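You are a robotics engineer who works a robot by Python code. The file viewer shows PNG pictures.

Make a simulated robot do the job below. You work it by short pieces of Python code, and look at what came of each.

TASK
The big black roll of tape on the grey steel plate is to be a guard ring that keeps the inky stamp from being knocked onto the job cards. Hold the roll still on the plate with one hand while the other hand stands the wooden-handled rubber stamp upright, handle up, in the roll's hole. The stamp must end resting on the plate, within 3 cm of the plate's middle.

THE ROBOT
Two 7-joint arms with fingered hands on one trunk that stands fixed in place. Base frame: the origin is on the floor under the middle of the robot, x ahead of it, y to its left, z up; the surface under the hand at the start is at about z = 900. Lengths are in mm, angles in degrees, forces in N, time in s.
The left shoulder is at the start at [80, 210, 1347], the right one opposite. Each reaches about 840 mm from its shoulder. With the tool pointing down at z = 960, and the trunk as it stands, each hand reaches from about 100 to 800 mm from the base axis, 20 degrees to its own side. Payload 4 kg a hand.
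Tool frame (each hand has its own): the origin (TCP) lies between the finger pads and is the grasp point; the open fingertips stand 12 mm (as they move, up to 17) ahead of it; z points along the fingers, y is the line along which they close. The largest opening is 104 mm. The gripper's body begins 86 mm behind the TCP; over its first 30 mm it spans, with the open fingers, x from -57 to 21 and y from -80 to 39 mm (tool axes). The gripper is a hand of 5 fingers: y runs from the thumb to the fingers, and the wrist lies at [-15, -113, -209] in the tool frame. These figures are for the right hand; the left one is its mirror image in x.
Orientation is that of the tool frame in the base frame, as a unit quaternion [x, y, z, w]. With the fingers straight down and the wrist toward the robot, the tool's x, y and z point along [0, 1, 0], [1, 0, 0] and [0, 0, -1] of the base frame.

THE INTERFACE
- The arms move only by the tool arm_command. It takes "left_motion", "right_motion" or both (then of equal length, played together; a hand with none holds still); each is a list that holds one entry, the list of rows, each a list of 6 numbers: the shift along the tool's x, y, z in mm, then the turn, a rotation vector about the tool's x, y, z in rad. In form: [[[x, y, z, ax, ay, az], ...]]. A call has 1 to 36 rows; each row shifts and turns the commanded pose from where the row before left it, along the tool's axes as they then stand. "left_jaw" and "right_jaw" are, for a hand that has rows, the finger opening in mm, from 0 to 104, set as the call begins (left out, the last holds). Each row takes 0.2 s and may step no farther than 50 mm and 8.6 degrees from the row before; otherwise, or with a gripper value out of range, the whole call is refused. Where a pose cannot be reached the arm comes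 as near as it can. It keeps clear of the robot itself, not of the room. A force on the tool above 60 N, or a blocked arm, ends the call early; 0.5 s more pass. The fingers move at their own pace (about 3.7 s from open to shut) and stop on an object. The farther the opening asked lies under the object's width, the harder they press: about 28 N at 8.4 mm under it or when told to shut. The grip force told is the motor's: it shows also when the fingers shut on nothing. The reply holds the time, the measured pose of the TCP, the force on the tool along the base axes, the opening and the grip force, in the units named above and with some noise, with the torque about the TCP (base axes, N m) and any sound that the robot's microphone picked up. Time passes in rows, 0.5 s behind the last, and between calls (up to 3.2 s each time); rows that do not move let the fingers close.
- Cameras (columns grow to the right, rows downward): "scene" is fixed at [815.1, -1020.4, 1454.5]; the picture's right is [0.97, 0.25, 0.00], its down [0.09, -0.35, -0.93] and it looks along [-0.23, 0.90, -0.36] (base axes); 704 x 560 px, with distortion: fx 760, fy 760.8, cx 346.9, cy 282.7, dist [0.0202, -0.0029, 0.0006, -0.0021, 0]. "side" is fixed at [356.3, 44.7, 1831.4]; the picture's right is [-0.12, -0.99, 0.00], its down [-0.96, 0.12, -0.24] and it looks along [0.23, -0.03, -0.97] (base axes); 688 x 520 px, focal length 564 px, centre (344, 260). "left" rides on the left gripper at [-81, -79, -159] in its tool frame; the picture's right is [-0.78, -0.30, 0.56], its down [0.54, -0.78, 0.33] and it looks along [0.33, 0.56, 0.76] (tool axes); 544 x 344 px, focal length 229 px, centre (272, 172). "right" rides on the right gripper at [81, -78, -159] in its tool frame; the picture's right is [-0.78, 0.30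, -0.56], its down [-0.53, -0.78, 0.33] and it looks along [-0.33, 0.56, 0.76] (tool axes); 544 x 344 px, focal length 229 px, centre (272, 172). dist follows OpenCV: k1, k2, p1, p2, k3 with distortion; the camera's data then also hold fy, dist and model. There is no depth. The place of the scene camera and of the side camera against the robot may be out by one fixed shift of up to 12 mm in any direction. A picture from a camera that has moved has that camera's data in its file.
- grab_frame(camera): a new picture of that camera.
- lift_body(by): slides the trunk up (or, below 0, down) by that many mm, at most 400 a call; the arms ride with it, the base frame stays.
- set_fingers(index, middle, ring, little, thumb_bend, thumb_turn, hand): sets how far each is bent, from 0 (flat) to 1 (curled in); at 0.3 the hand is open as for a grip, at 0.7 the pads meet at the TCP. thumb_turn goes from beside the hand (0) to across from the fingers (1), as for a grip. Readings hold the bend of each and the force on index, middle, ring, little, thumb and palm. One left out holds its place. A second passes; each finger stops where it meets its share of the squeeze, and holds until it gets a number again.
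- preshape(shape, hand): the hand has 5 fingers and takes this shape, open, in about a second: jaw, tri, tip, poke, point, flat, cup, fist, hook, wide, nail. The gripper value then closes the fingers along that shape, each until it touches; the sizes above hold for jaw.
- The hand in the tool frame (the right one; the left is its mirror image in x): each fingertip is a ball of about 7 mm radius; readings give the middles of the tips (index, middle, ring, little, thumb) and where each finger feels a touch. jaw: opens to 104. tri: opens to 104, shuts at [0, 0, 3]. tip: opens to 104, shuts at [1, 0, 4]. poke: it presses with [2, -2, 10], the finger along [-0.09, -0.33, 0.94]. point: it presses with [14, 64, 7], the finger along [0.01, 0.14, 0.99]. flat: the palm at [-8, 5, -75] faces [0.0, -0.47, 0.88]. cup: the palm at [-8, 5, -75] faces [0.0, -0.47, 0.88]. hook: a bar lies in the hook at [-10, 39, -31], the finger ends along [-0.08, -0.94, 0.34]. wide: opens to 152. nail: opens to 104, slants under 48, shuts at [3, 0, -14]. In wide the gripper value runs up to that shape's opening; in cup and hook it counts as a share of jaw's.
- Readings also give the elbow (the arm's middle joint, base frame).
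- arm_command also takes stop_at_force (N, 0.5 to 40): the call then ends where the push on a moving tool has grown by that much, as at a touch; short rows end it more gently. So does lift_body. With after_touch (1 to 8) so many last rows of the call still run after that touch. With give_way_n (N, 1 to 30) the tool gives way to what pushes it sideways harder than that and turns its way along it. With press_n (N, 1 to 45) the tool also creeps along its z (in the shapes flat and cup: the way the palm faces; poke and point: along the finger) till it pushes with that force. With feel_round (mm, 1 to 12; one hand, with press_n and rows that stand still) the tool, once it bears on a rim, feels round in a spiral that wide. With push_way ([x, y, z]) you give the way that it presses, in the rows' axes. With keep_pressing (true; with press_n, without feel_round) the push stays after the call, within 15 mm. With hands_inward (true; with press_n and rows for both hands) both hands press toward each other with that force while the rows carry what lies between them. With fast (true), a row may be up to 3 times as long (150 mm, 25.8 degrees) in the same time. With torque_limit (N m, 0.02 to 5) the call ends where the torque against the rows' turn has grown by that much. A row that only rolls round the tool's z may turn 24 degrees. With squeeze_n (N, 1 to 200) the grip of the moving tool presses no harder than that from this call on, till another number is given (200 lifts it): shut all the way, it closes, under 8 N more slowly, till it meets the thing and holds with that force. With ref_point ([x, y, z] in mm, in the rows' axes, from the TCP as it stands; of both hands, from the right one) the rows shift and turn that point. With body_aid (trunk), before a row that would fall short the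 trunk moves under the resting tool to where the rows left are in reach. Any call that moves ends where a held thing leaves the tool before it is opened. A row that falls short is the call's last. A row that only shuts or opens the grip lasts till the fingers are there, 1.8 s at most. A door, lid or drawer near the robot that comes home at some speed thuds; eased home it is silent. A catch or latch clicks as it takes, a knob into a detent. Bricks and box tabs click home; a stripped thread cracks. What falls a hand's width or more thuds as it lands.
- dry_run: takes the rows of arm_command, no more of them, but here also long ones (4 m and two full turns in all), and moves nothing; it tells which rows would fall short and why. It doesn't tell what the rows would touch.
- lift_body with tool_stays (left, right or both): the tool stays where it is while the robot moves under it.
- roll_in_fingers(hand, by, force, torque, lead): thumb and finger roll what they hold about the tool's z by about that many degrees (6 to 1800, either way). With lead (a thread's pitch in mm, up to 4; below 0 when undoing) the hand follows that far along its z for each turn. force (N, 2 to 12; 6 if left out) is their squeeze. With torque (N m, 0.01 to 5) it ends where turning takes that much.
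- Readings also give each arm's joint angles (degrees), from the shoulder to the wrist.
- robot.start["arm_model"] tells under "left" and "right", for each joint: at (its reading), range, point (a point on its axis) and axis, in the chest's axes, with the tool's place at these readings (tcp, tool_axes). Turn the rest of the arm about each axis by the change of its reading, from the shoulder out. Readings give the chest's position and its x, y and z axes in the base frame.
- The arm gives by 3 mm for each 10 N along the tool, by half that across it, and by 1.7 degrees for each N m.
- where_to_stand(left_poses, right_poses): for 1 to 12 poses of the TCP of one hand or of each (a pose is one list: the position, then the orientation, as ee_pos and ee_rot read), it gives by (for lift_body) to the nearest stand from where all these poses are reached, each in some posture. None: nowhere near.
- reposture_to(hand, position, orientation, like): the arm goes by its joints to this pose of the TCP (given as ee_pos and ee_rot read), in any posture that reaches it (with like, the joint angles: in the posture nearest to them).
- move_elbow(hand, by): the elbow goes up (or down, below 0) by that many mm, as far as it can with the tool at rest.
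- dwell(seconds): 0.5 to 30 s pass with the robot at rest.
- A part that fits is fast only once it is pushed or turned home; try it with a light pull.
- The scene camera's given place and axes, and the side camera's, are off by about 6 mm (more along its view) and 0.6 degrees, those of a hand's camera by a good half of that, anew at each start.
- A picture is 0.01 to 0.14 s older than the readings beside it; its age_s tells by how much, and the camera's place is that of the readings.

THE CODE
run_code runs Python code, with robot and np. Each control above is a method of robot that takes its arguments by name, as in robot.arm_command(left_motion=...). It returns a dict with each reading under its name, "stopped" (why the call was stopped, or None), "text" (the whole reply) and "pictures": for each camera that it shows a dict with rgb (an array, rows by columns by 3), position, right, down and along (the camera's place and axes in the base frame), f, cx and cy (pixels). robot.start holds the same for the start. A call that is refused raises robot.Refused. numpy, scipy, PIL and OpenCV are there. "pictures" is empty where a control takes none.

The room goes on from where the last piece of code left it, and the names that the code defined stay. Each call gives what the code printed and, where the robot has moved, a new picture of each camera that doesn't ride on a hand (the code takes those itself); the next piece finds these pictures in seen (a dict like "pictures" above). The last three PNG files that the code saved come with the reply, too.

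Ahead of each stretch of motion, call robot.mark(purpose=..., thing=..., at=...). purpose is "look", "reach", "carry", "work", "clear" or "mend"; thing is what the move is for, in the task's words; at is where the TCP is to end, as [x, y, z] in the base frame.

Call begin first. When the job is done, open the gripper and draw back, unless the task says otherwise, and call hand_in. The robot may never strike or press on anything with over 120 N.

Request:
begin()

```text
The code runs in /workdir/runs/start0.
time_s: 0.0
left_ee_pos: [535.5, 252.8, 1147.6]
left_ee_rot: [0.707, 0.707, 0.0, 0.0]
left_force: [0.7, 0.0, 0.2]
left_moment: [0.0, 0.01, 0.0]
left_finger_gap: 103.8
left_finger_force: 0.2
left_shape: jaw
left_bend: [0.3, 0.3, 0.3, 0.3, 0.3, 0.97]
left_finger forces: [0.0, 0.1, 0.0, 0.1, 0.0, 0.0]
left_fingertips: [[-5.9, 57.7, 2.8], [11.2, 58.7, 4.1], [27.7, 60.2, -0.7], [43.2, 56.6, -19.5], [-0.1, -58.7, 2.4]]
left_joint angles: [14.5, 40.8, -6.4, 102.5, 9.5, -105.9, -2.6]
left_elbow: [254.3, 256.7, 1103.7]
right_ee_pos: [439.8, -198.3, 1130.6]
right_ee_rot: [0.707, 0.707, 0.0, 0.0]
right_force: [0.3, 0.0, -0.2]
right_moment: [-0.03, -0.01, -0.04]
right_finger_gap: 103.8
right_finger_force: 0.1
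right_shape: jaw
right_bend: [0.3, 0.3, 0.3, 0.3, 0.3, 0.97]
right_finger forces: [0.0, 0.1, 0.0, 0.0, 0.1, 0.1]
right_fingertips: [[6.1, 58.2, 3.1], [-10.8, 58.8, 4.0], [-27.4, 59.2, 0.3], [-42.8, 56.5, -19.6], [0.1, -58.6, 1.8]]
right_joint angles: [-13.3, 27.1, 15.7, 124.6, -5.7, -113.4, -7.1]
right_elbow: [197.5, -178.7, 1070.2]
trunk travel left (down, up): [-722.0, 118.0]
chest position: [3.7, -0.5, 1347.2]
chest axes: [[1.0, -0.0004, -0.0025], [0.0004, 1.0, -0.0003], [0.0025, 0.0003, 1.0]]
at 0 s; pictures: scene, side
```

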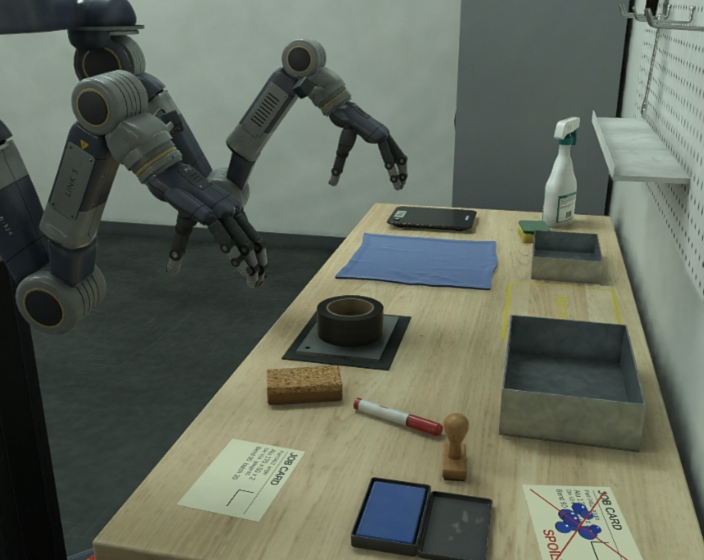

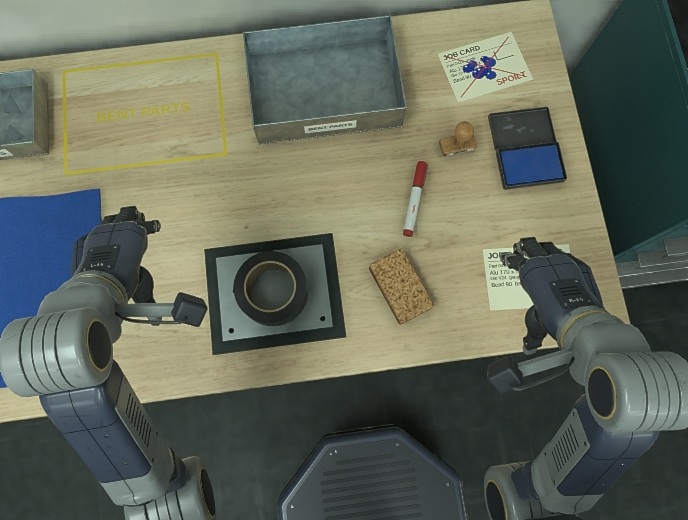

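```python
from PIL import Image
import cv2
print(robot.start.keys())
print(robot.start['arm_model'])
P = robot.start['pictures']
for k,v in P.items():
    print(k, {a:(b if a!='rgb' else b.shape) for a,b in v.items()})
def crop(p, box, s, name):
    im = Image.fromarray(p['rgb']).crop(box)
    im = im.resize((int(im.width*s), int(im.height*s)), Image.LANCZOS)
    im.save(name)
crop(P['side'], (190,210,370,370), 5, 'a.png')
crop(P['side'], (400,90,520,190), 8, 'b.png')
crop(P['scene'], (400,390,520,500), 8, 'c.png')
```

```text
dict_keys(['stopped', 'text', 'time_s', 'left_ee_pos', 'left_ee_rot', 'left_force', 'left_moment', 'left_finger_gap', 'left_finger_force', 'left_shape', 'left_bend', 'left_finger forces', 'left_fingertips', 'left_joint angles', 'left_elbow', 'right_ee_pos', 'right_ee_rot', 'right_force', 'right_moment', 'right_finger_gap', 'right_finger_force', 'right_shape', 'right_bend', 'right_finger forces', 'right_fingertips', 'right_joint angles', 'right_elbow', 'trunk travel left (down, up)', 'chest position', 'chest axes', 'pictures', 'arm_model'])
{'left': {'at': [14.52, 40.81, -6.4, 102.51, 9.53, -105.92, -2.59], 'range': [[-107.0, 107.0], [-66.0, 124.0], [-147.0, 147.0], [2.0, 147.0], [-164.0, 164.0], [-115.0, 115.0], [-172.0, 172.0]], 'point': [[76.5, 209.6, 70.3], [76.6, 209.6, 0.3], [133.8, 224.4, -67.6], [251.9, 257.2, -239.3], [293.8, 257.8, -150.6], [416.0, 266.6, 12.5], [458.3, 266.6, -43.2]], 'axis': [[-0.0025, -0.0003, 1.0], [0.2507, -0.9681, 0.0004], [-0.6345, -0.164, 0.7553], [0.1677, -0.9832, -0.0727], [-0.5991, -0.0431, -0.7995], [0.0357, -0.999, 0.0271], [-0.6049, 0.0, 0.7963]], 'slides': [False, False, False, False, False, False, False], 'tcp': [530.3, 251.6, -196.3], 'tool_axes': [[0.0004, 1.0, 0.0003], [1.0, -0.0004, 0.0039], [0.0039, 0.0003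, -1.0]]}, 'right': {'at': [-13.26, 27.08, 15.66, 124.57, -5.65, -113.42, -7.11], 'range': [[-107.0, 107.0], [-66.0, 124.0], [-147.0, 147.0], [2.0, 147.0], [-164.0, 164.0], [-115.0, 115.0], [-172.0, 172.0]], 'point': [[76.5, -210.4, 70.2], [76.6, -210.4, 0.2], [116.7, -201.0, -79.8], [192.3, -177.7, -275.4], [221.4, -189.6, -182.4], [320.2, -212.8, -5.5], [362.5, -212.8, -61.2]], 'axis': [[0.0025, 0.0003, -1.0], [0.2293, -0.9733, 0.0003], [0.4453, 0.1046, -0.8892], [-0.0129, -0.9923, -0.1232], [0.4845, -0.114, 0.8673], [-0.099, -0.9923, -0.0751], [0.6049, -0.0001, -0.7963]], 'slides': [False, False, False, False, False, False, False], 'tcp': [434.5, -197.8, -214.3], 'tool_axes': [[0.0005, 1.0, 0.0003], [1.0, -0.0005, 0.0039], [0.0039, 0.0003, -1.0]]}}
scene {'position': array([  815.1, -1020.4,  1454.5]), 'right': array([0.9682, 0.2502, 0.    ]), 'down': array([ 0.0908, -0.3515, -0.9318]), 'along': array([-0.2331,  0.9021, -0.3631]), 'f': 760.0, 'cx': 346.9, 'cy': 282.7, 'fy': 760.8, 'dist': array([ 0.0202, -0.0029,  0.0006, -0.0021,  0.    ]), 'model': 'radial', 'age_s': 0.076, 'rgb': (560, 704, 3)}
right {'position': array([ 362.7, -116.9, 1288.2]), 'right': array([ 0.2948, -0.7758,  0.5579]), 'down': array([-0.7773, -0.5342, -0.3323]), 'along': array([ 0.5558, -0.3357, -0.7605]), 'f': 229.4, 'cx': 272.0, 'cy': 172.0, 'age_s': 0.107, 'rgb': (344, 544, 3)}
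left {'position': array([ 457.7,  172.6, 1305. ]), 'right': array([-0.2978, -0.7751, -0.5571]), 'down': array([-0.7766,  0.5361, -0.3308]), 'along': array([ 0.5551,  0.3342, -0.7616]), 'f': 229.4, 'cx': 272.0, 'cy': 172.0, 'age_s': 0.089, 'rgb': (344, 544, 3)}
side {'position': array([ 356.3,   44.7, 1831.4]), 'right': array([-0.1225, -0.9925,  0.    ]), 'down': array([-0.9646,  0.1191, -0.2353]), 'along': array([ 0.2335, -0.0288, -0.9719]), 'f': 563.5, 'cx': 344.0, 'cy': 260.0, 'age_s': 0.088, 'rgb': (520, 688, 3)}
at 0 s; pictures: a.png, b.png, c.png
```

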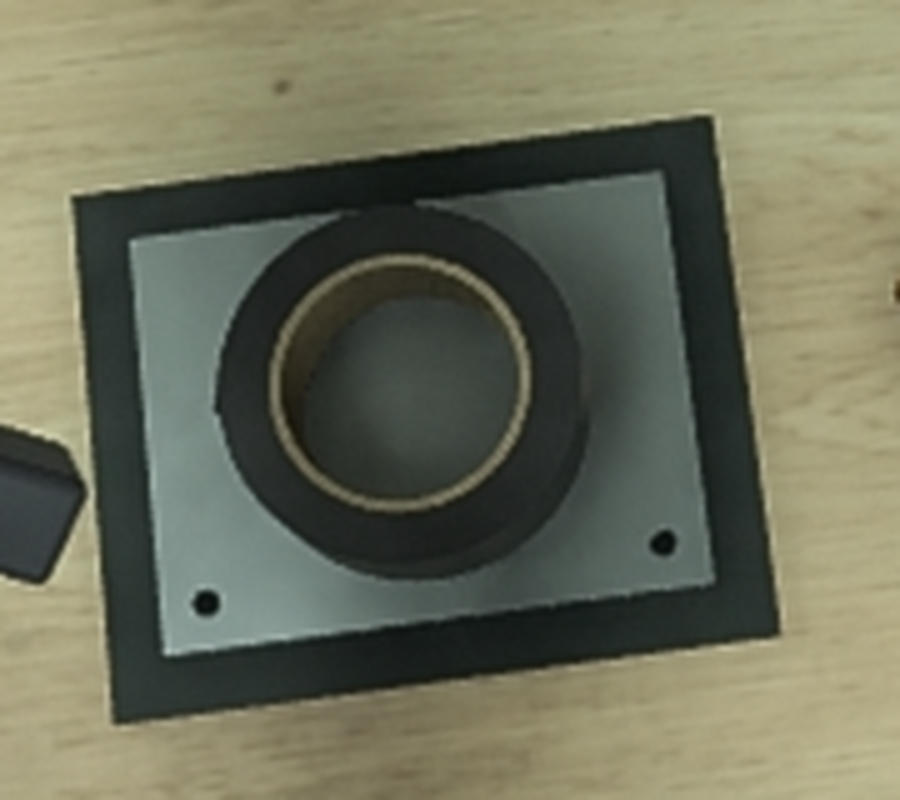

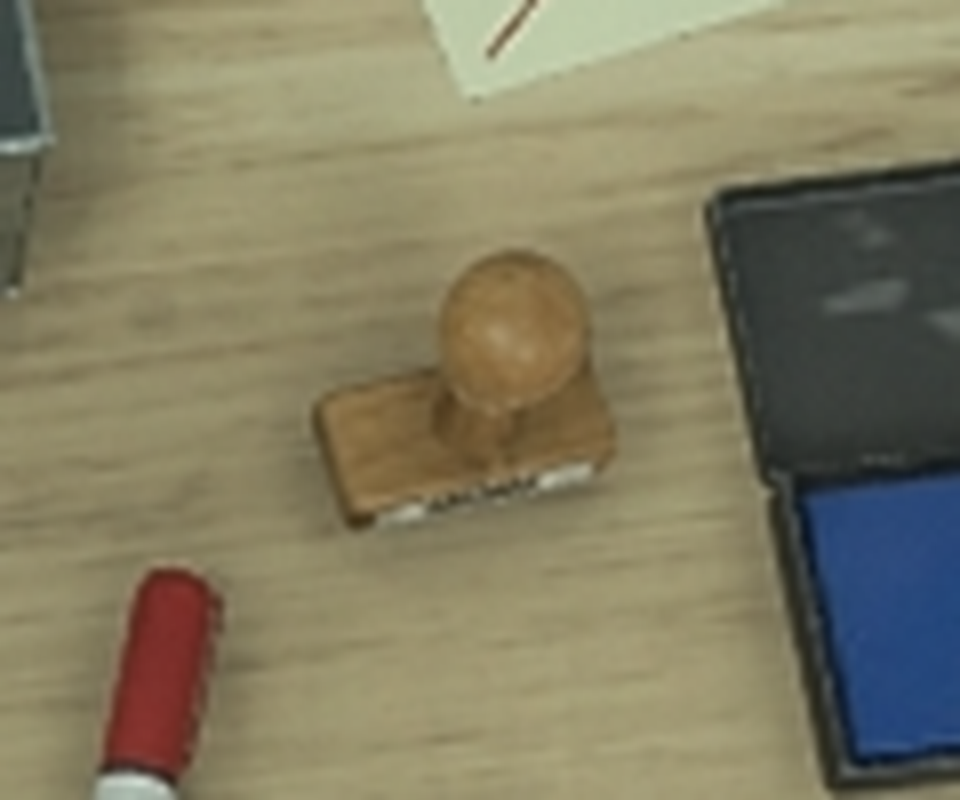

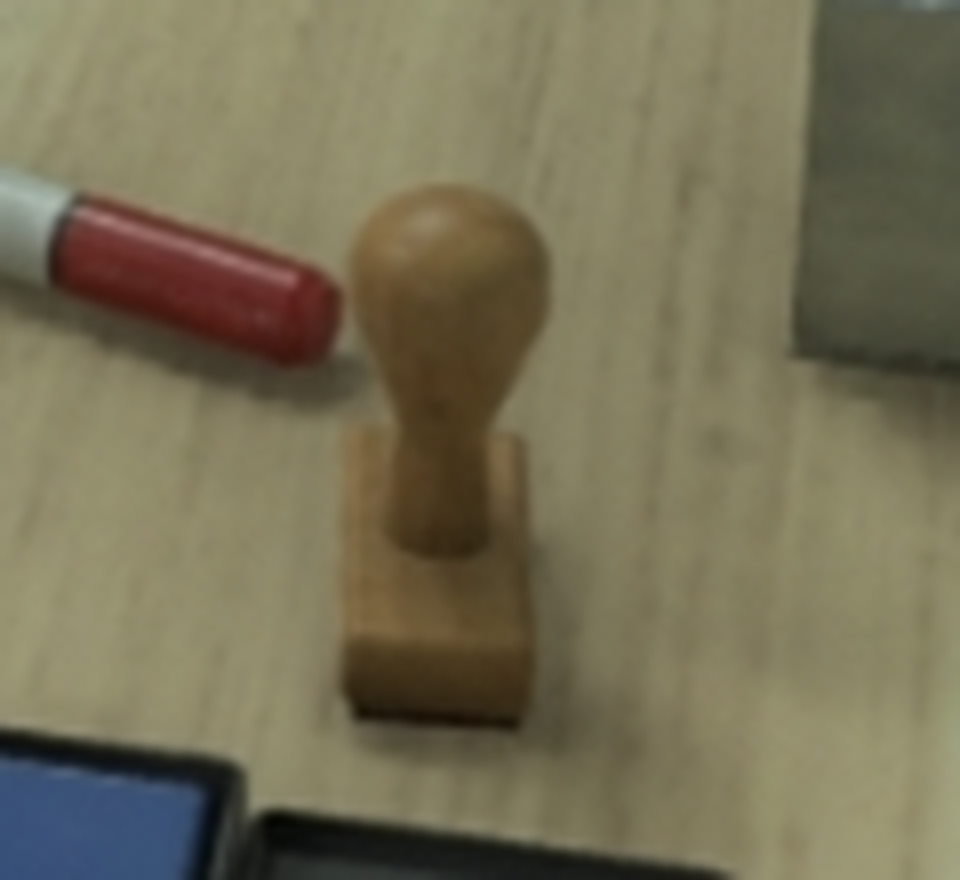

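```python
crop(P['scene'], (270,280,420,380), 7, 'a.png')
crop(P['left'], (0,0,544,344), 2, 'b.png')
crop(P['right'], (0,0,544,344), 2, 'c.png')
```

```text
at 0 s; pictures: a.png, b.png, c.png
```

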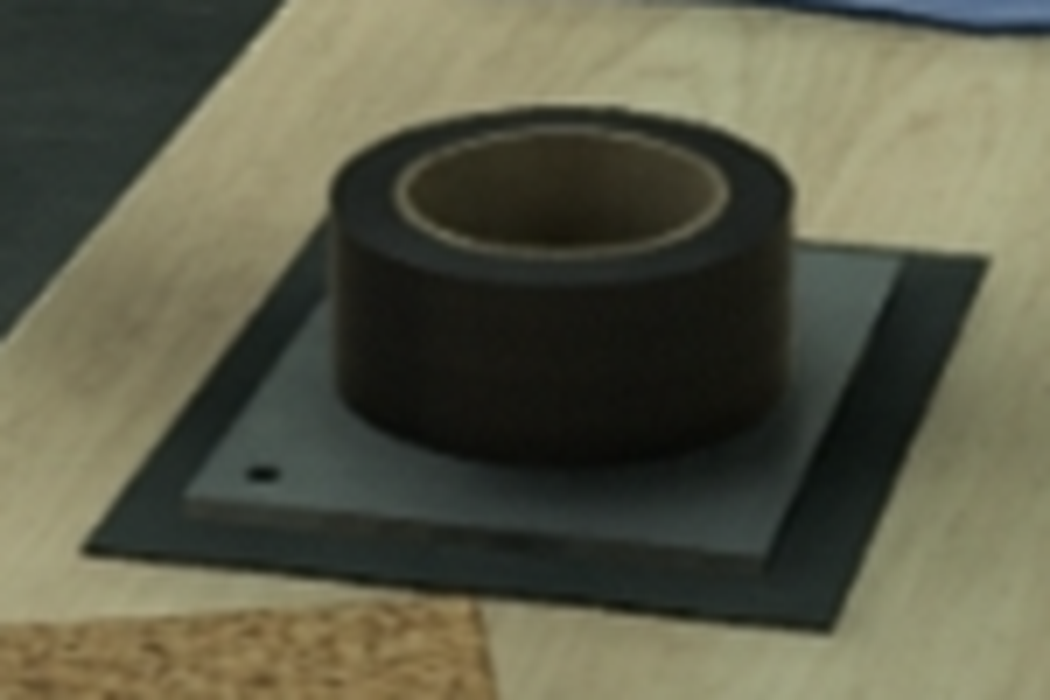

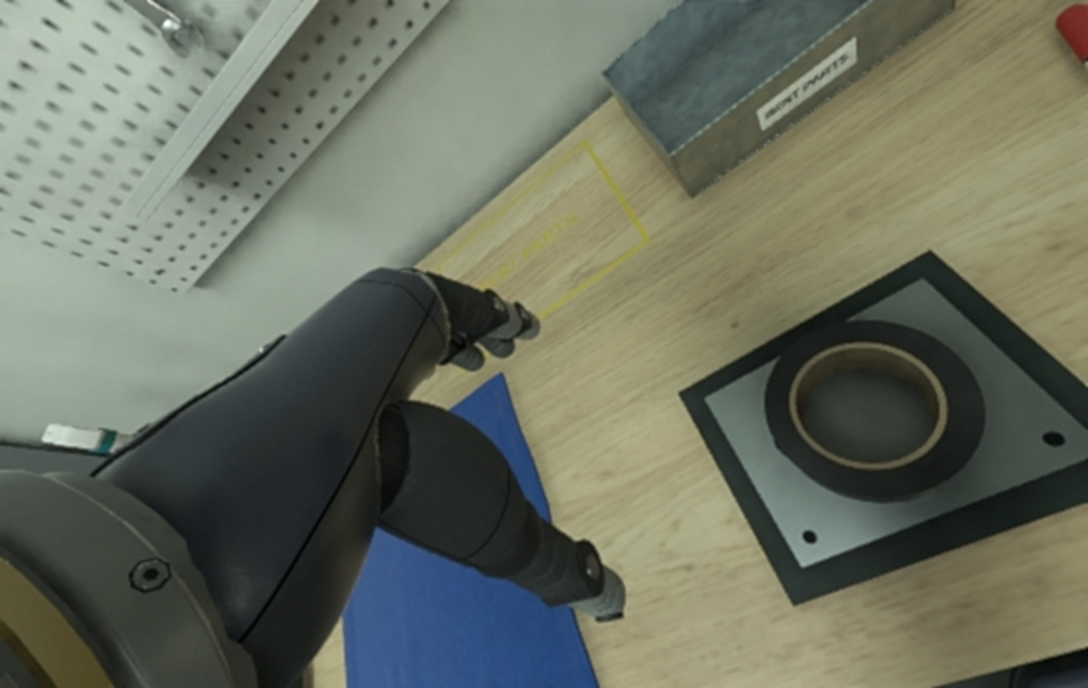

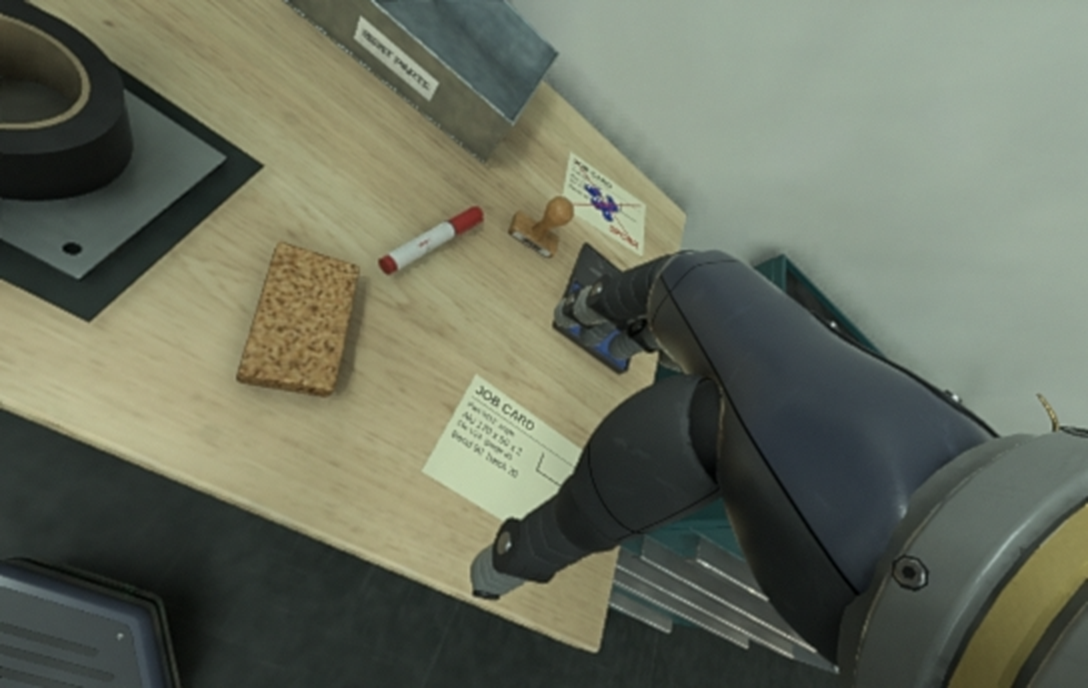

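```python
from scipy.spatial.transform import Rotation as Rot
from scipy.optimize import least_squares
def ray(p,u,v):
    x=(u-p['cx'])/p['f']; y=(v-p['cy'])/p.get('fy',p['f'])
    if 'dist' in p:
        K=np.array([[p['f'],0,p['cx']],[0,p['fy'],p['cy']],[0,0,1]])
        x,y=cv2.undistortPoints(np.array([[[u,v]]],float),K,np.array(p['dist']))[0,0]
    d=np.array(p['right'])*x+np.array(p['down'])*y+np.array(p['along'])
    return np.array(p['position'],float), d/np.linalg.norm(d)
def proj(p,X):
    X=np.atleast_2d(X)-p['position']
    z=X@p['along']; x=X@p['right']/z; y=X@p['down']/z
    if 'dist' in p:
        k1,k2,p1,p2,k3=p['dist']; r2=x*x+y*y
        k=1+k1*r2+k2*r2*r2+k3*r2**3
        x,y=x*k+2*p1*x*y+p2*(r2+2*x*x), y*k+p1*(r2+2*y*y)+2*p2*x*y
    return np.stack([p['cx']+p['f']*x,p['cy']+p.get('fy',p['f'])*y],1)
def onz(p,u,v,z):
    o,d=ray(p,u,v); return o+d*(z-o[2])/d[2]
def tri(obs):
    A=np.zeros((3,3)); b=np.zeros(3); R=[]
    for p,u,v in obs:
        o,d=ray(p,u,v); M=np.eye(3)-np.outer(d,d); A+=M; b+=M@o; R.append((M,o))
    X=np.linalg.solve(A,b)
    return X.round(1),[round(float(np.linalg.norm(M@(X-o))),1) for M,o in R]
np.set_printoptions(suppress=True,precision=2,linewidth=150)
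sd=lambda X,Y:(P['side'],190+X/5,210+Y/5)
sc=lambda X,Y:(P['scene'],270+X/7,280+Y/7)
lf=lambda X,Y:(P['left'],X/2,Y/2)
rt=lambda X,Y:(P['right'],X/2,Y/2)
pts={
'mat FR':[sd(712,115),sc(833,632),lf(930,250),rt(264,166)],
'mat NR':[sd(780,634),sc(80,551),rt(90,321)],
'mat FL':[sd(72,197),sc(990,258),lf(679,393)],
'mat NL':[sd(114,724),lf(794,605)],
'pl FR':[sd(662,171),sc(765,555),lf(922,279),rt(225,157)],
'pl NR':[sd(715,581),sc(184,495),rt(78,277)],
'pl FL':[sd(129,241),sc(902,260),lf(705,399)],
'pl NL':[sd(165,656),lf(803,567)],
'hole R':[sd(663,543),sc(262,473),lf(1053,439),rt(72,248)],
'hole L':[sd(206,603),lf(810,537)],
'knob':[(P['side'],400+514/8,90+328/8),(P['scene'],400+450/8,390+275/8),rt(560,210)],
}
for k,o in pts.items():
    print(k,tri(o), '| fixed', tri(o[:2]))
```

```text
mat FR (array([623.6,  23.3, 899.8]), [9.9, 10.8, 4.0, 8.8]) | fixed (array([621.9,  28. , 895.4]), [9.5, 9.5])
mat NR (array([447.6,  23.6, 895. ]), [7.0, 11.3, 7.1]) | fixed (array([443.5,  26.4, 892.2]), [8.4, 8.4])
mat FL (array([620.3, 245.5, 894.9]), [10.8, 10.6, 3.5]) | fixed (array([619.6, 249.4, 892.7]), [10.4, 10.4])
mat NL (array([443.3, 235.2, 955.3]), [2.2, 2.2]) | fixed (array([443.3, 235.2, 955.3]), [2.2, 2.2])
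pl FR (array([604.1,  43.2, 906.8]), [9.3, 11.2, 3.8, 8.9]) | fixed (array([602.1,  47.3, 902.5]), [9.6, 9.6])
pl NR (array([466.7,  43.3, 903. ]), [6.6, 11.6, 7.3]) | fixed (array([462.6,  45.8, 899.9]), [8.4, 8.4])
pl FL (array([600.9, 226.5, 900.3]), [10.6, 11.1, 3.2]) | fixed (array([600. , 229.8, 898.3]), [10.6, 10.6])
pl NL (array([459.7, 215.4, 975. ]), [1.0, 1.0]) | fixed (array([459.7, 215.4, 975. ]), [1.0, 1.0])
hole R (array([479.6,  58.1, 904. ]), [8.0, 10.5, 4.2, 8.9]) | fixed (array([477. ,  61.4, 900.1]), [8.6, 8.6])
hole L (array([472.6, 201.6, 981.8]), [0.2, 0.2]) | fixed (array([472.6, 201.6, 981.8]), [0.2, 0.2])
knob (array([ 752.9, -215.1,  966.1]), [10.0, 10.2, 5.8]) | fixed (array([ 752.3, -210.8,  961.6]), [9.2, 9.2])
at 0 s; pictures: none, as the robot has not moved
```

```python
from PIL import ImageDraw
S=robot.start
def pose(r,h): return np.array(r[h+'_ee_pos'],float), Rot.from_quat(r[h+'_ee_rot'])
def tips(r,h):
    p,R=pose(r,h); return p+R.apply(r[h+'_fingertips'])
def crop2(p,box,s,pts=None,rad=3,lines=None):
    im=Image.fromarray(p['rgb']).crop(box); im=im.resize((int(im.width*s),int(im.height*s)),Image.BICUBIC)
    d=ImageDraw.Draw(im)
    if pts is not None:
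        for u,v in proj(p,pts):
            x,y=(u-box[0])*s,(v-box[1])*s
            d.ellipse([x-rad,y-rad,x+rad,y+rad],outline=(255,0,0))
    if lines is not None:
        for L in lines:
            q=(proj(p,L)-np.array(box[:2]))*s
            d.line([tuple(a) for a in q],fill=(255,0,0),width=1)
    return im
def side_by(ims,name):
    W=sum(i.width for i in ims); H=max(i.height for i in ims)
    o=Image.new('RGB',(W,H)); x=0
    for i in ims: o.paste(i,(x,0)); x+=i.width
    o.save(name)
T=np.vstack([tips(S,'left'),tips(S,'right')])
side_by([crop2(P['scene'],(315,130,425,210),7,T),crop2(P['scene'],(155,220,285,300),7,T)],'a.png')
side_by([crop2(P['side'],(90,195,180,315),7,T),crop2(P['side'],(485,230,575,365),7,T)],'b.png')
side_by([crop2(P['left'],(205,130,325,320),5,T[:5]),crop2(P['right'],(220,120,340,310),5,T[5:])],'c.png')
```

```text
at 0 s; pictures: a.png, b.png, c.png
```

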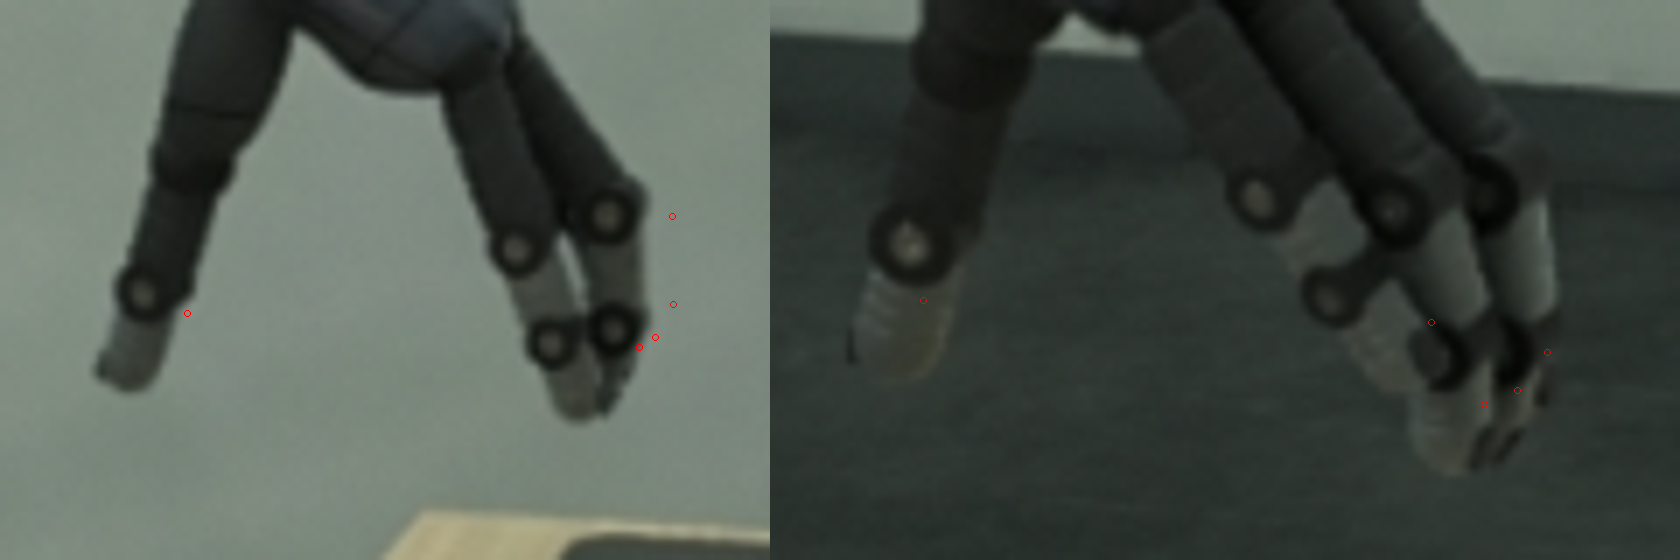

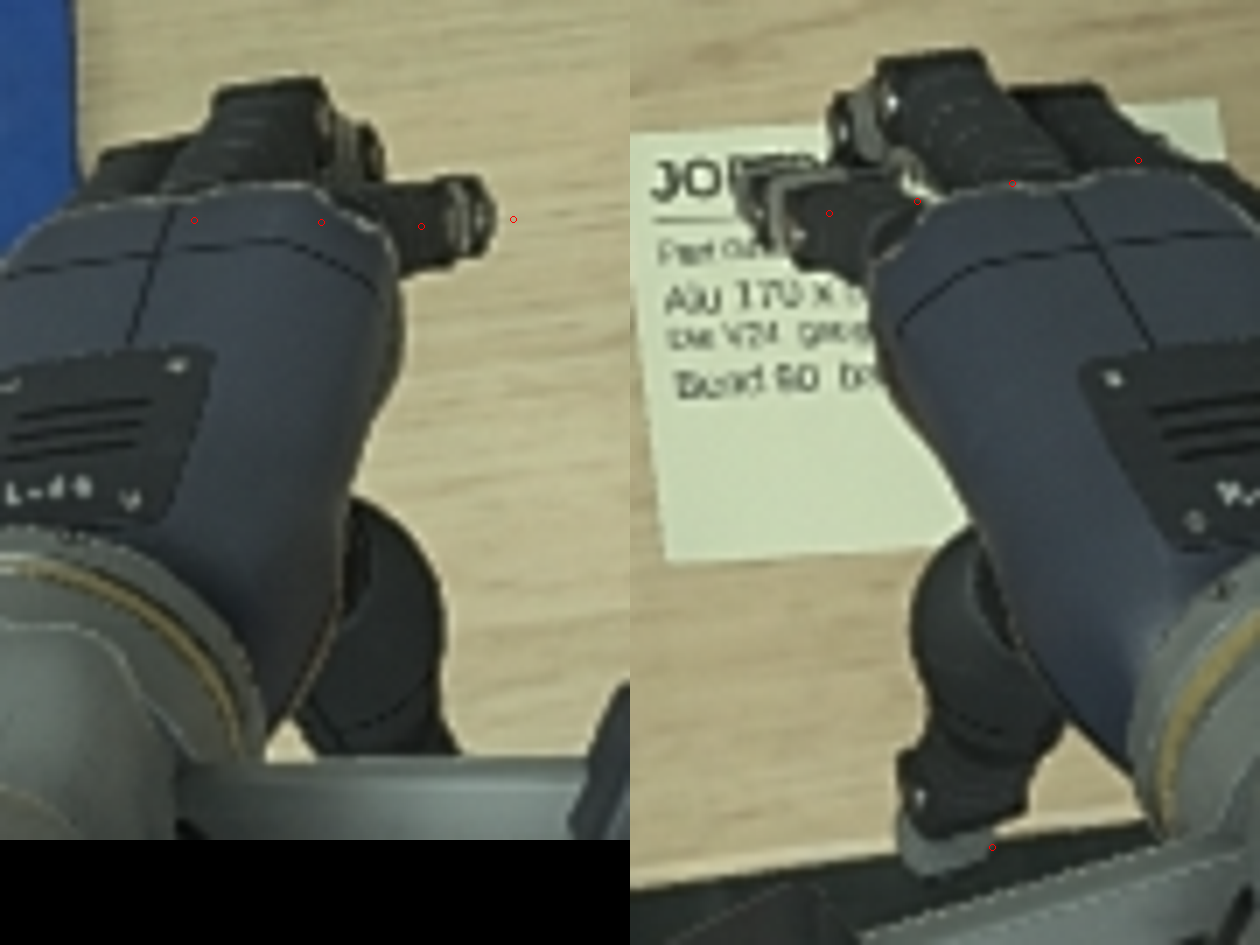

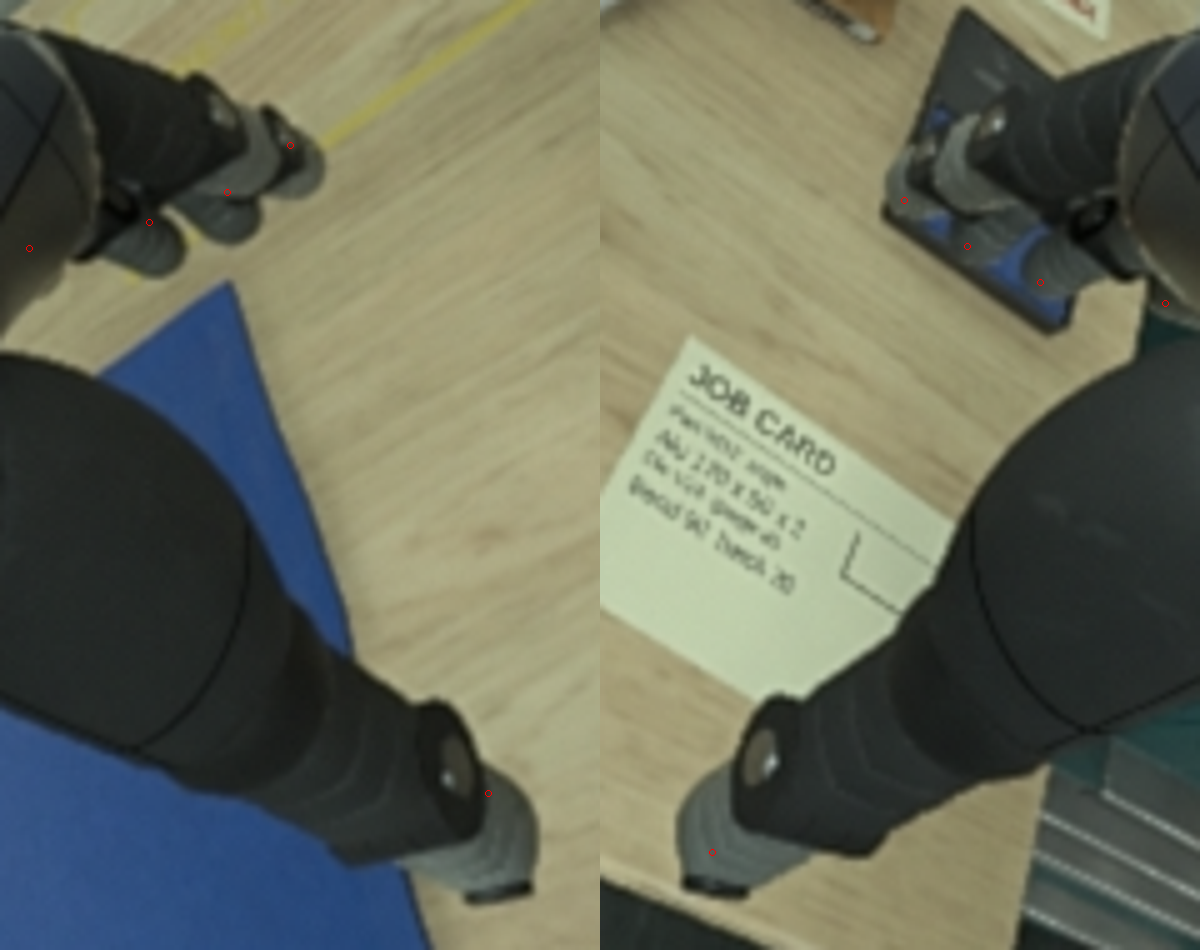

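```python
crop(P['side'], (230,0,630,380), 3, 'a.png')
crop(P['scene'], (160,290,660,560), 3, 'b.png')
crop(P['right'], (100,0,360,280), 4, 'c.png')
```

```text
at 0 s; pictures: a.png, b.png, c.png
```

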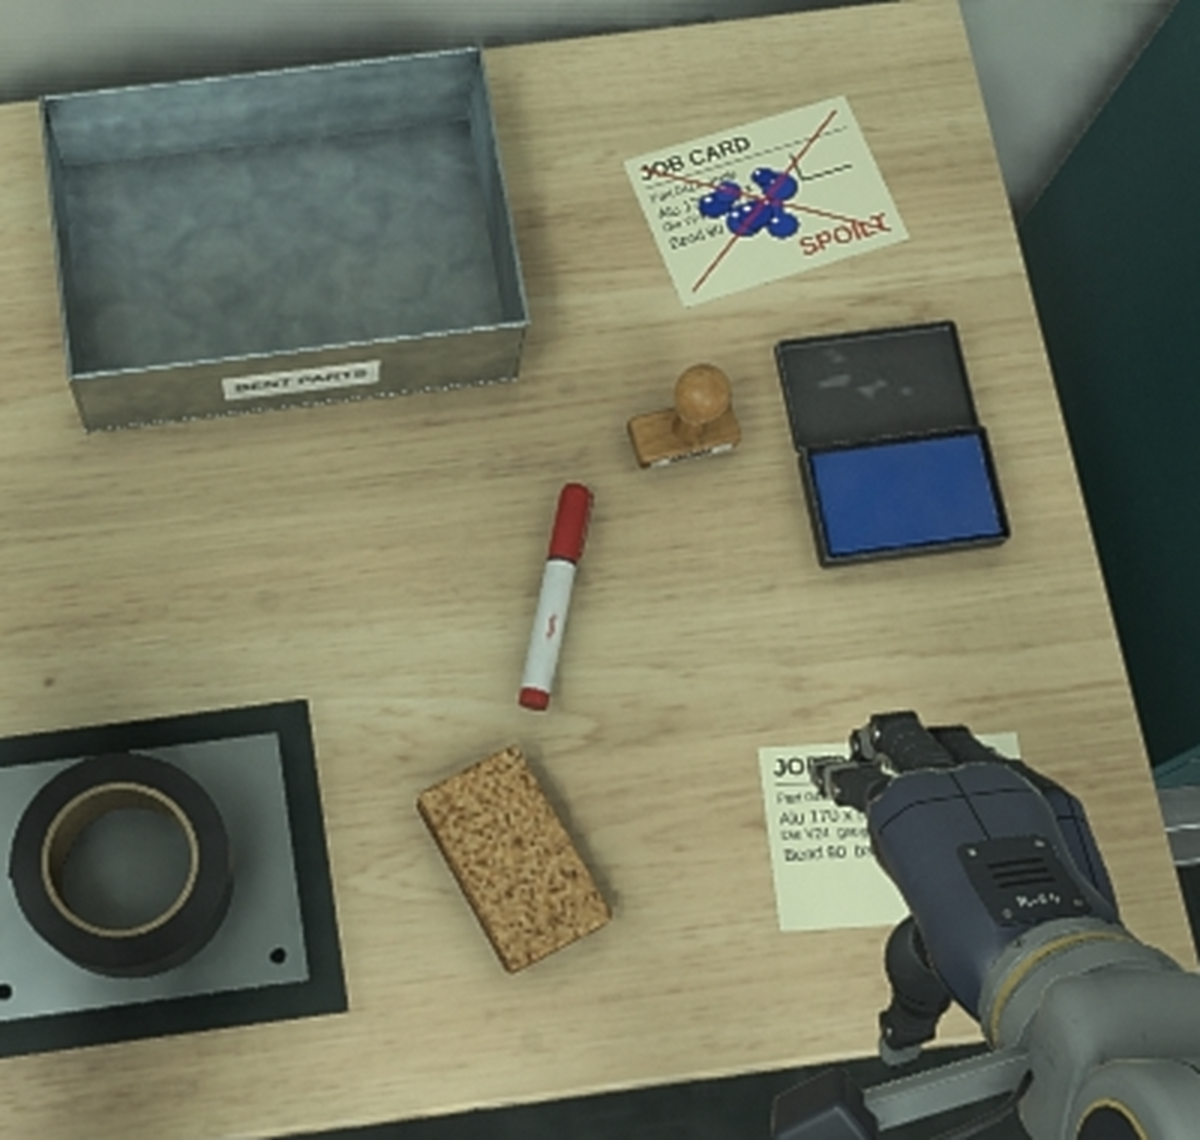

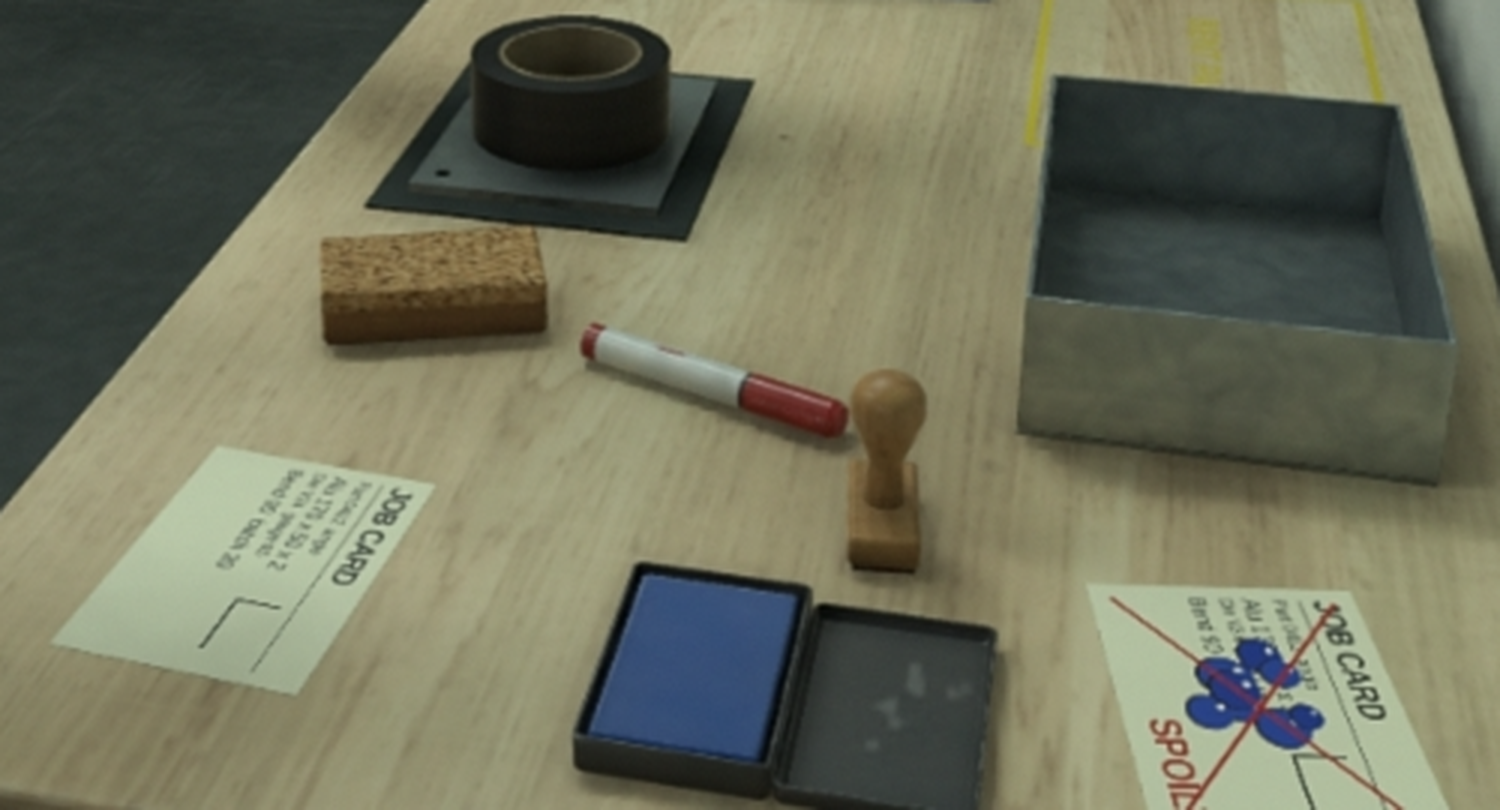

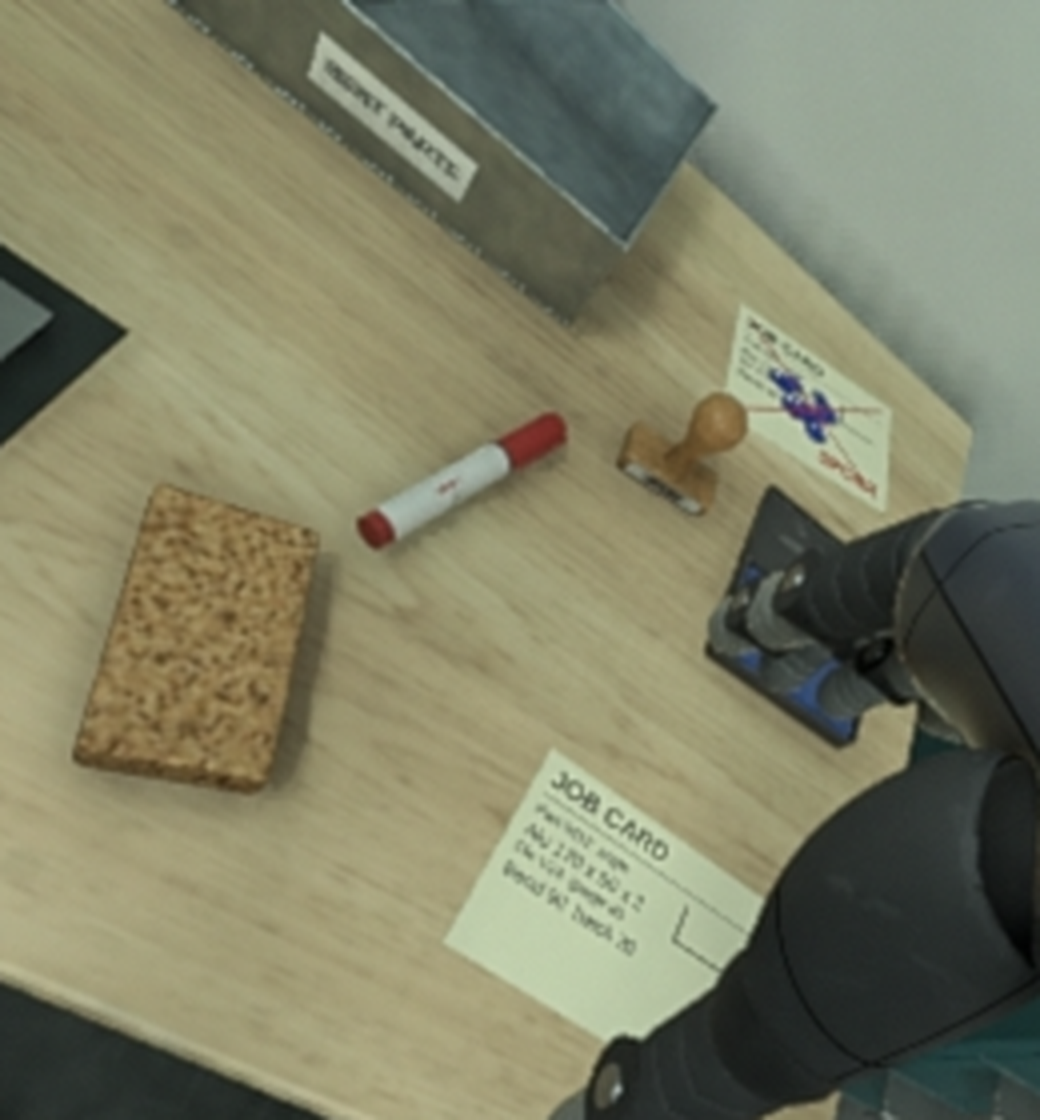

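```python
for k in P: P[k]['name']=k
sd3=lambda X,Y:(P['side'],230+X/3,Y/3)
sc3=lambda X,Y:(P['scene'],160+X/3,290+Y/3)
rt4=lambda X,Y:(P['right'],100+X/4,Y/4)
pts.update({
'card FL':[sd3(758,748),sc3(435,486),rt4(553,748)],
'card NL':[sd3(781,931),sc3(219,446),rt4(443,942)],
'card FR':[sd3(1017,732),sc3(297,694)],
'sp FL':[sd3(624,160),sc3(1350,592),rt4(742,303)],
'sp NL':[sd3(688,308),sc3(1087,584)],
'sp FR':[sd3(844,96),rt4(892,410)],
'sp NR':[sd3(909,237),rt4(886,511)],
'tray NR':[sd3(528,322),sc3(1030,296),rt4(626,249)],
'tray FR':[sd3(481,48),sc3(1454,342),rt4(718,106)],
'tray NL':[sd3(71,378),sc3(1053,76),lf(669,156)],
'tray FL':[sd3(41,98),sc3(1399,105),lf(603,73)],
'knot':[sd(281,87),sc3(785,137),lf(736,325)],
'lab1':[sd3(222,380),rt4(322,32),lf(757,112)],
'lab2':[sd3(381,361),rt4(477,167),lf(856,38)],
'cloth':[(P['side'],100.5,188.3),(P['scene'],490,289.5),(P['left'],205+231/5,130+281/5)],
})
TL,TR=tips(S,'left'),tips(S,'right')
known=[((P['scene'],315+131/7,130+365/7),TL[4],1),((P['scene'],315+578/7,130+396/7),TL[0],1),
((P['scene'],155+128/7,220+345/7),TR[4],1),((P['scene'],155+680/7,220+440/7),TR[2],1),
((P['side'],485+312/7,230+835/7),TR[4],1),
((P['left'],205+298/5,130+170/5),TL[0],1),((P['left'],205+232/5,130+215/5),TL[1],1),((P['left'],205+156/5,130+248/5),TL[2],1),((P['left'],205+492/5,130+845/5),TL[4],1.5),
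((P['right'],220+312/5,120+192/5),TR[0],1),((P['right'],220+377/5,120+236/5),TR[1],1),((P['right'],220+452/5,120+270/5),TR[2],1),((P['right'],220+122/5,120+840/5),TR[4],1.5)]
names=['scene','side','left','right']
def corr(p,c):
    A=np.stack([p['right'],p['down'],p['along']],1)
    B=A@Rot.from_rotvec(np.radians(c[3:])).as_matrix()
    q=dict(p); q['position']=np.array(p['position'])+A@c[:3]; q['right'],q['down'],q['along']=B.T
    return q
flat=['card FL','card NL','card FR','sp FL','sp NL','sp FR','sp NR','knot']
def BA():
    global C,X3
    keys=list(pts)
    x0=np.concatenate([np.zeros(24),[900,902,908]]+[tri(pts[k])[0] for k in keys])
    def res(x):
        c={n:x[6*i:6*i+6] for i,n in enumerate(names)}; r=[]
        cache={}
        def g(p):
            if id(p) not in cache: cache[id(p)]=corr(p,c[p['name']])
            return cache[id(p)]
        for n in names:
            sp,sa=(9,0.6) if n in('scene','side') else (3,0.35)
            r+=list(c[n][:3]/sp)+list(c[n][3:]/sa)
        for j,k in enumerate(keys):
            X=x[27+3*j:30+3*j]
            for p,u,v in pts[k]: r+=list((proj(g(p),X)[0]-[u,v])/0.4)
            if k in flat: r.append((X[2]-x[24])/0.5)
            if k.startswith('mat'): r.append((X[2]-x[25])/0.3)
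            if k.startswith('pl') or k.startswith('hole'): r.append((X[2]-x[26])/0.3)
        for (p,u,v),X,s in known: r+=list((proj(g(p),X)[0]-[u,v])/s)
        return np.array(r)
    o=least_squares(res,x0,loss='soft_l1')
    x=o.x; C={n:x[6*i:6*i+6] for i,n in enumerate(names)}
    cov=np.linalg.inv(o.jac.T@o.jac); sg=np.sqrt(np.diag(cov))
    X3={k:x[27+3*j:30+3*j] for j,k in enumerate(keys)}
    print(C, x[24:27], sg[24:27], 'rms',np.sqrt((o.fun**2).mean()), np.abs(o.fun).max())
    for j,k in enumerate(keys): print(k,X3[k],sg[27+3*j:30+3*j])
BA()
```

```text
{'scene': array([  0.49,   7.63, -17.32,   0.78,   0.51,   0.45]), 'side': array([ 8.1 , -5.26,  3.47, -0.45,  0.14,  0.49]), 'left': array([-1.07, -4.47, -0.51,  0.2 , -0.  , -0.35]), 'right': array([-0.59,  1.73, -1.04, -0.13, -0.36, -0.18])} [903.25 904.09 911.28] [1.28 1.34 1.28] rms 0.5231215956047022 1.9613919118457186
mat FR [624.98  20.63 904.04] [1.03 0.86 1.34]
mat NR [447.41  20.25 904.09] [0.81 0.93 1.34]
mat FL [624.88 238.9  904.14] [1.14 1.2  1.36]
mat NL [447.11 238.85 904.08] [1.02 1.08 1.37]
pl FR [605.51  40.7  911.3 ] [0.97 0.87 1.29]
pl NR [466.48  40.17 911.33] [0.81 0.91 1.29]
pl FL [605.16 219.73 911.2 ] [1.06 1.07 1.31]
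pl NL [465.96 219.4  911.28] [0.97 1.03 1.31]
hole R [481.09  55.29 911.3 ] [0.8  0.87 1.28]
hole L [481.09 204.79 911.28] [0.94 0.99 1.31]
knob [ 754.12 -218.28  964.22] [1.58 1.18 1.25]
card FL [ 563.   -229.02  903.1 ] [1.1  1.2  1.31]
card NL [ 459.46 -221.45  903.19] [0.93 1.1  1.28]
card FR [ 553.   -375.24  903.41] [1.29 1.66 1.32]
sp FL [ 940.6  -216.19  903.23] [2.24 1.51 1.37]
sp NL [ 838.01 -237.01  903.48] [1.93 1.54 1.37]
sp FR [ 967.47 -359.43  903.25] [2.9  2.08 1.38]
sp NR [ 866.93 -379.05  903.3 ] [2.46 2.04 1.38]
tray NR [ 805.53 -127.64  971.83] [1.65 1.08 1.31]
tray FR [ 980.73 -127.42  972.4 ] [2.27 1.35 1.41]
tray NL [805.27 127.74 971.66] [1.53 1.14 1.44]
tray FL [981.84 127.91 971.85] [2.12 1.48 1.54]
knot [654.73 165.03 903.07] [1.17 1.12 1.34]
lab1 [803.82  45.29 950.86] [1.75 1.01 1.75]
lab2 [803.67 -45.02 950.34] [1.76 1.04 1.76]
cloth [756.38 409.19 906.52] [1.63 1.95 1.87]
at 0 s; pictures: none, as the robot has not moved
```

```python
Q={k:corr(P[k],C[k]) for k in P}
def circ(c,r,z,n=60):
    a=np.linspace(0,2*np.pi,n); return np.stack([c[0]+r*np.cos(a),c[1]+r*np.sin(a),np.full(n,z)],1)
# bright core ring: fit by image brightness
from scipy.ndimage import map_coordinates, gaussian_filter
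from scipy.optimize import minimize
def ringfit(cams,x0):
    G=[gaussian_filter(q['rgb'][...,0].astype(float),0.6) for q in cams]
    def f(x):
        s=0
        for q,g in zip(cams,G):
            uv=proj(q,circ(x[:2],x[2],x[3],120))-0.5
            ok=(uv[:,0]>1)&(uv[:,1]>1)
            s+=map_coordinates(g,[uv[ok,1],uv[ok,0]],order=1).mean()
        return -s
    return minimize(f,x0,method='Nelder-Mead',options=dict(initial_simplex=np.array(x0)+np.vstack([np.zeros(4),np.eye(4)*1.5]))).x
c0=tri([(Q['side'],190+400/5,210+383/5),(Q['scene'],270+562/7,280+191/7),(Q['left'],868/2,405/2)])
print(c0)
rf=ringfit([Q['side'],Q['scene'],Q['left']],[c0[0][0],c0[0][1],39.5,c0[0][2]]); print(rf)
L=[circ(rf,38,rf[3]),circ(rf,57,rf[3]),circ(rf,57,911.3)]
side_by([crop2(Q['side'],(220,235,325,340),6,lines=L),crop2(Q['scene'],(305,285,395,360),7,lines=L),crop2(Q['left'],(370,150,505,260),5,lines=L)],'a.png')
s8=lambda X,Y:(Q['side'],400+X/8,90+Y/8); c8=lambda X,Y:(Q['scene'],400+X/8,390+Y/8); r4=lambda X,Y:(Q['right'],100+X/4,Y/4)
print('FL',tri([s8(315,400),c8(524,434),r4(635,421)]))
print('NL',tri([s8(353,513),c8(345,435),r4(620,456)]))
print('NR',tri([s8(620,455),c8(342,637),r4(708,503)]))
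print('FR',onz(*c8(534,643),923))
print('stem base',onz(*c8(438,528),923))
print('bottom',onz(*c8(355,720),903),onz(*c8(520,724),903))
k=X3['knob']
print('knob d', 198/8/760*((k-Q['scene']['position'])@Q['scene']['along']), 150/8/563.5*((k-Q['side']['position'])@Q['side']['along']))
for X,Y in [(450,183),(450,275),(445,370),(442,440),(440,480)]:
    o,d=ray(*c8(X,Y)); t=((k-o)[:2]@d[:2])/(d[:2]@d[:2]); print(o+t*d)
```

```text
(array([535. , 129.1, 959. ]), [0.8, 1.2, 1.9])
[535.92 129.94  39.19 958.7 ]
FL (array([ 764.3, -186.2,  917. ]), [0.2, 0.5, 0.7])
NL (array([ 736.8, -189.5,  915.1]), [1.3, 0.4, 1.0])
NR (array([ 743.5, -248.2,  918.4]), [1.7, 1.1, 2.5])
FR [ 772.11 -251.57  923.  ]
stem base [ 754.78 -224.42  923.  ]
bottom [ 745.71 -248.53  903.  ] [ 770.24 -243.66  903.  ]
knob d 30.354119883615724 31.231993216162564
[ 753.37 -218.34  980.02]
[ 754.09 -218.28  964.05]
[ 754.09 -218.28  947.3 ]
[ 754.19 -218.27  934.83]
[ 754.21 -218.27  927.65]
at 0 s; pictures: a.png
```

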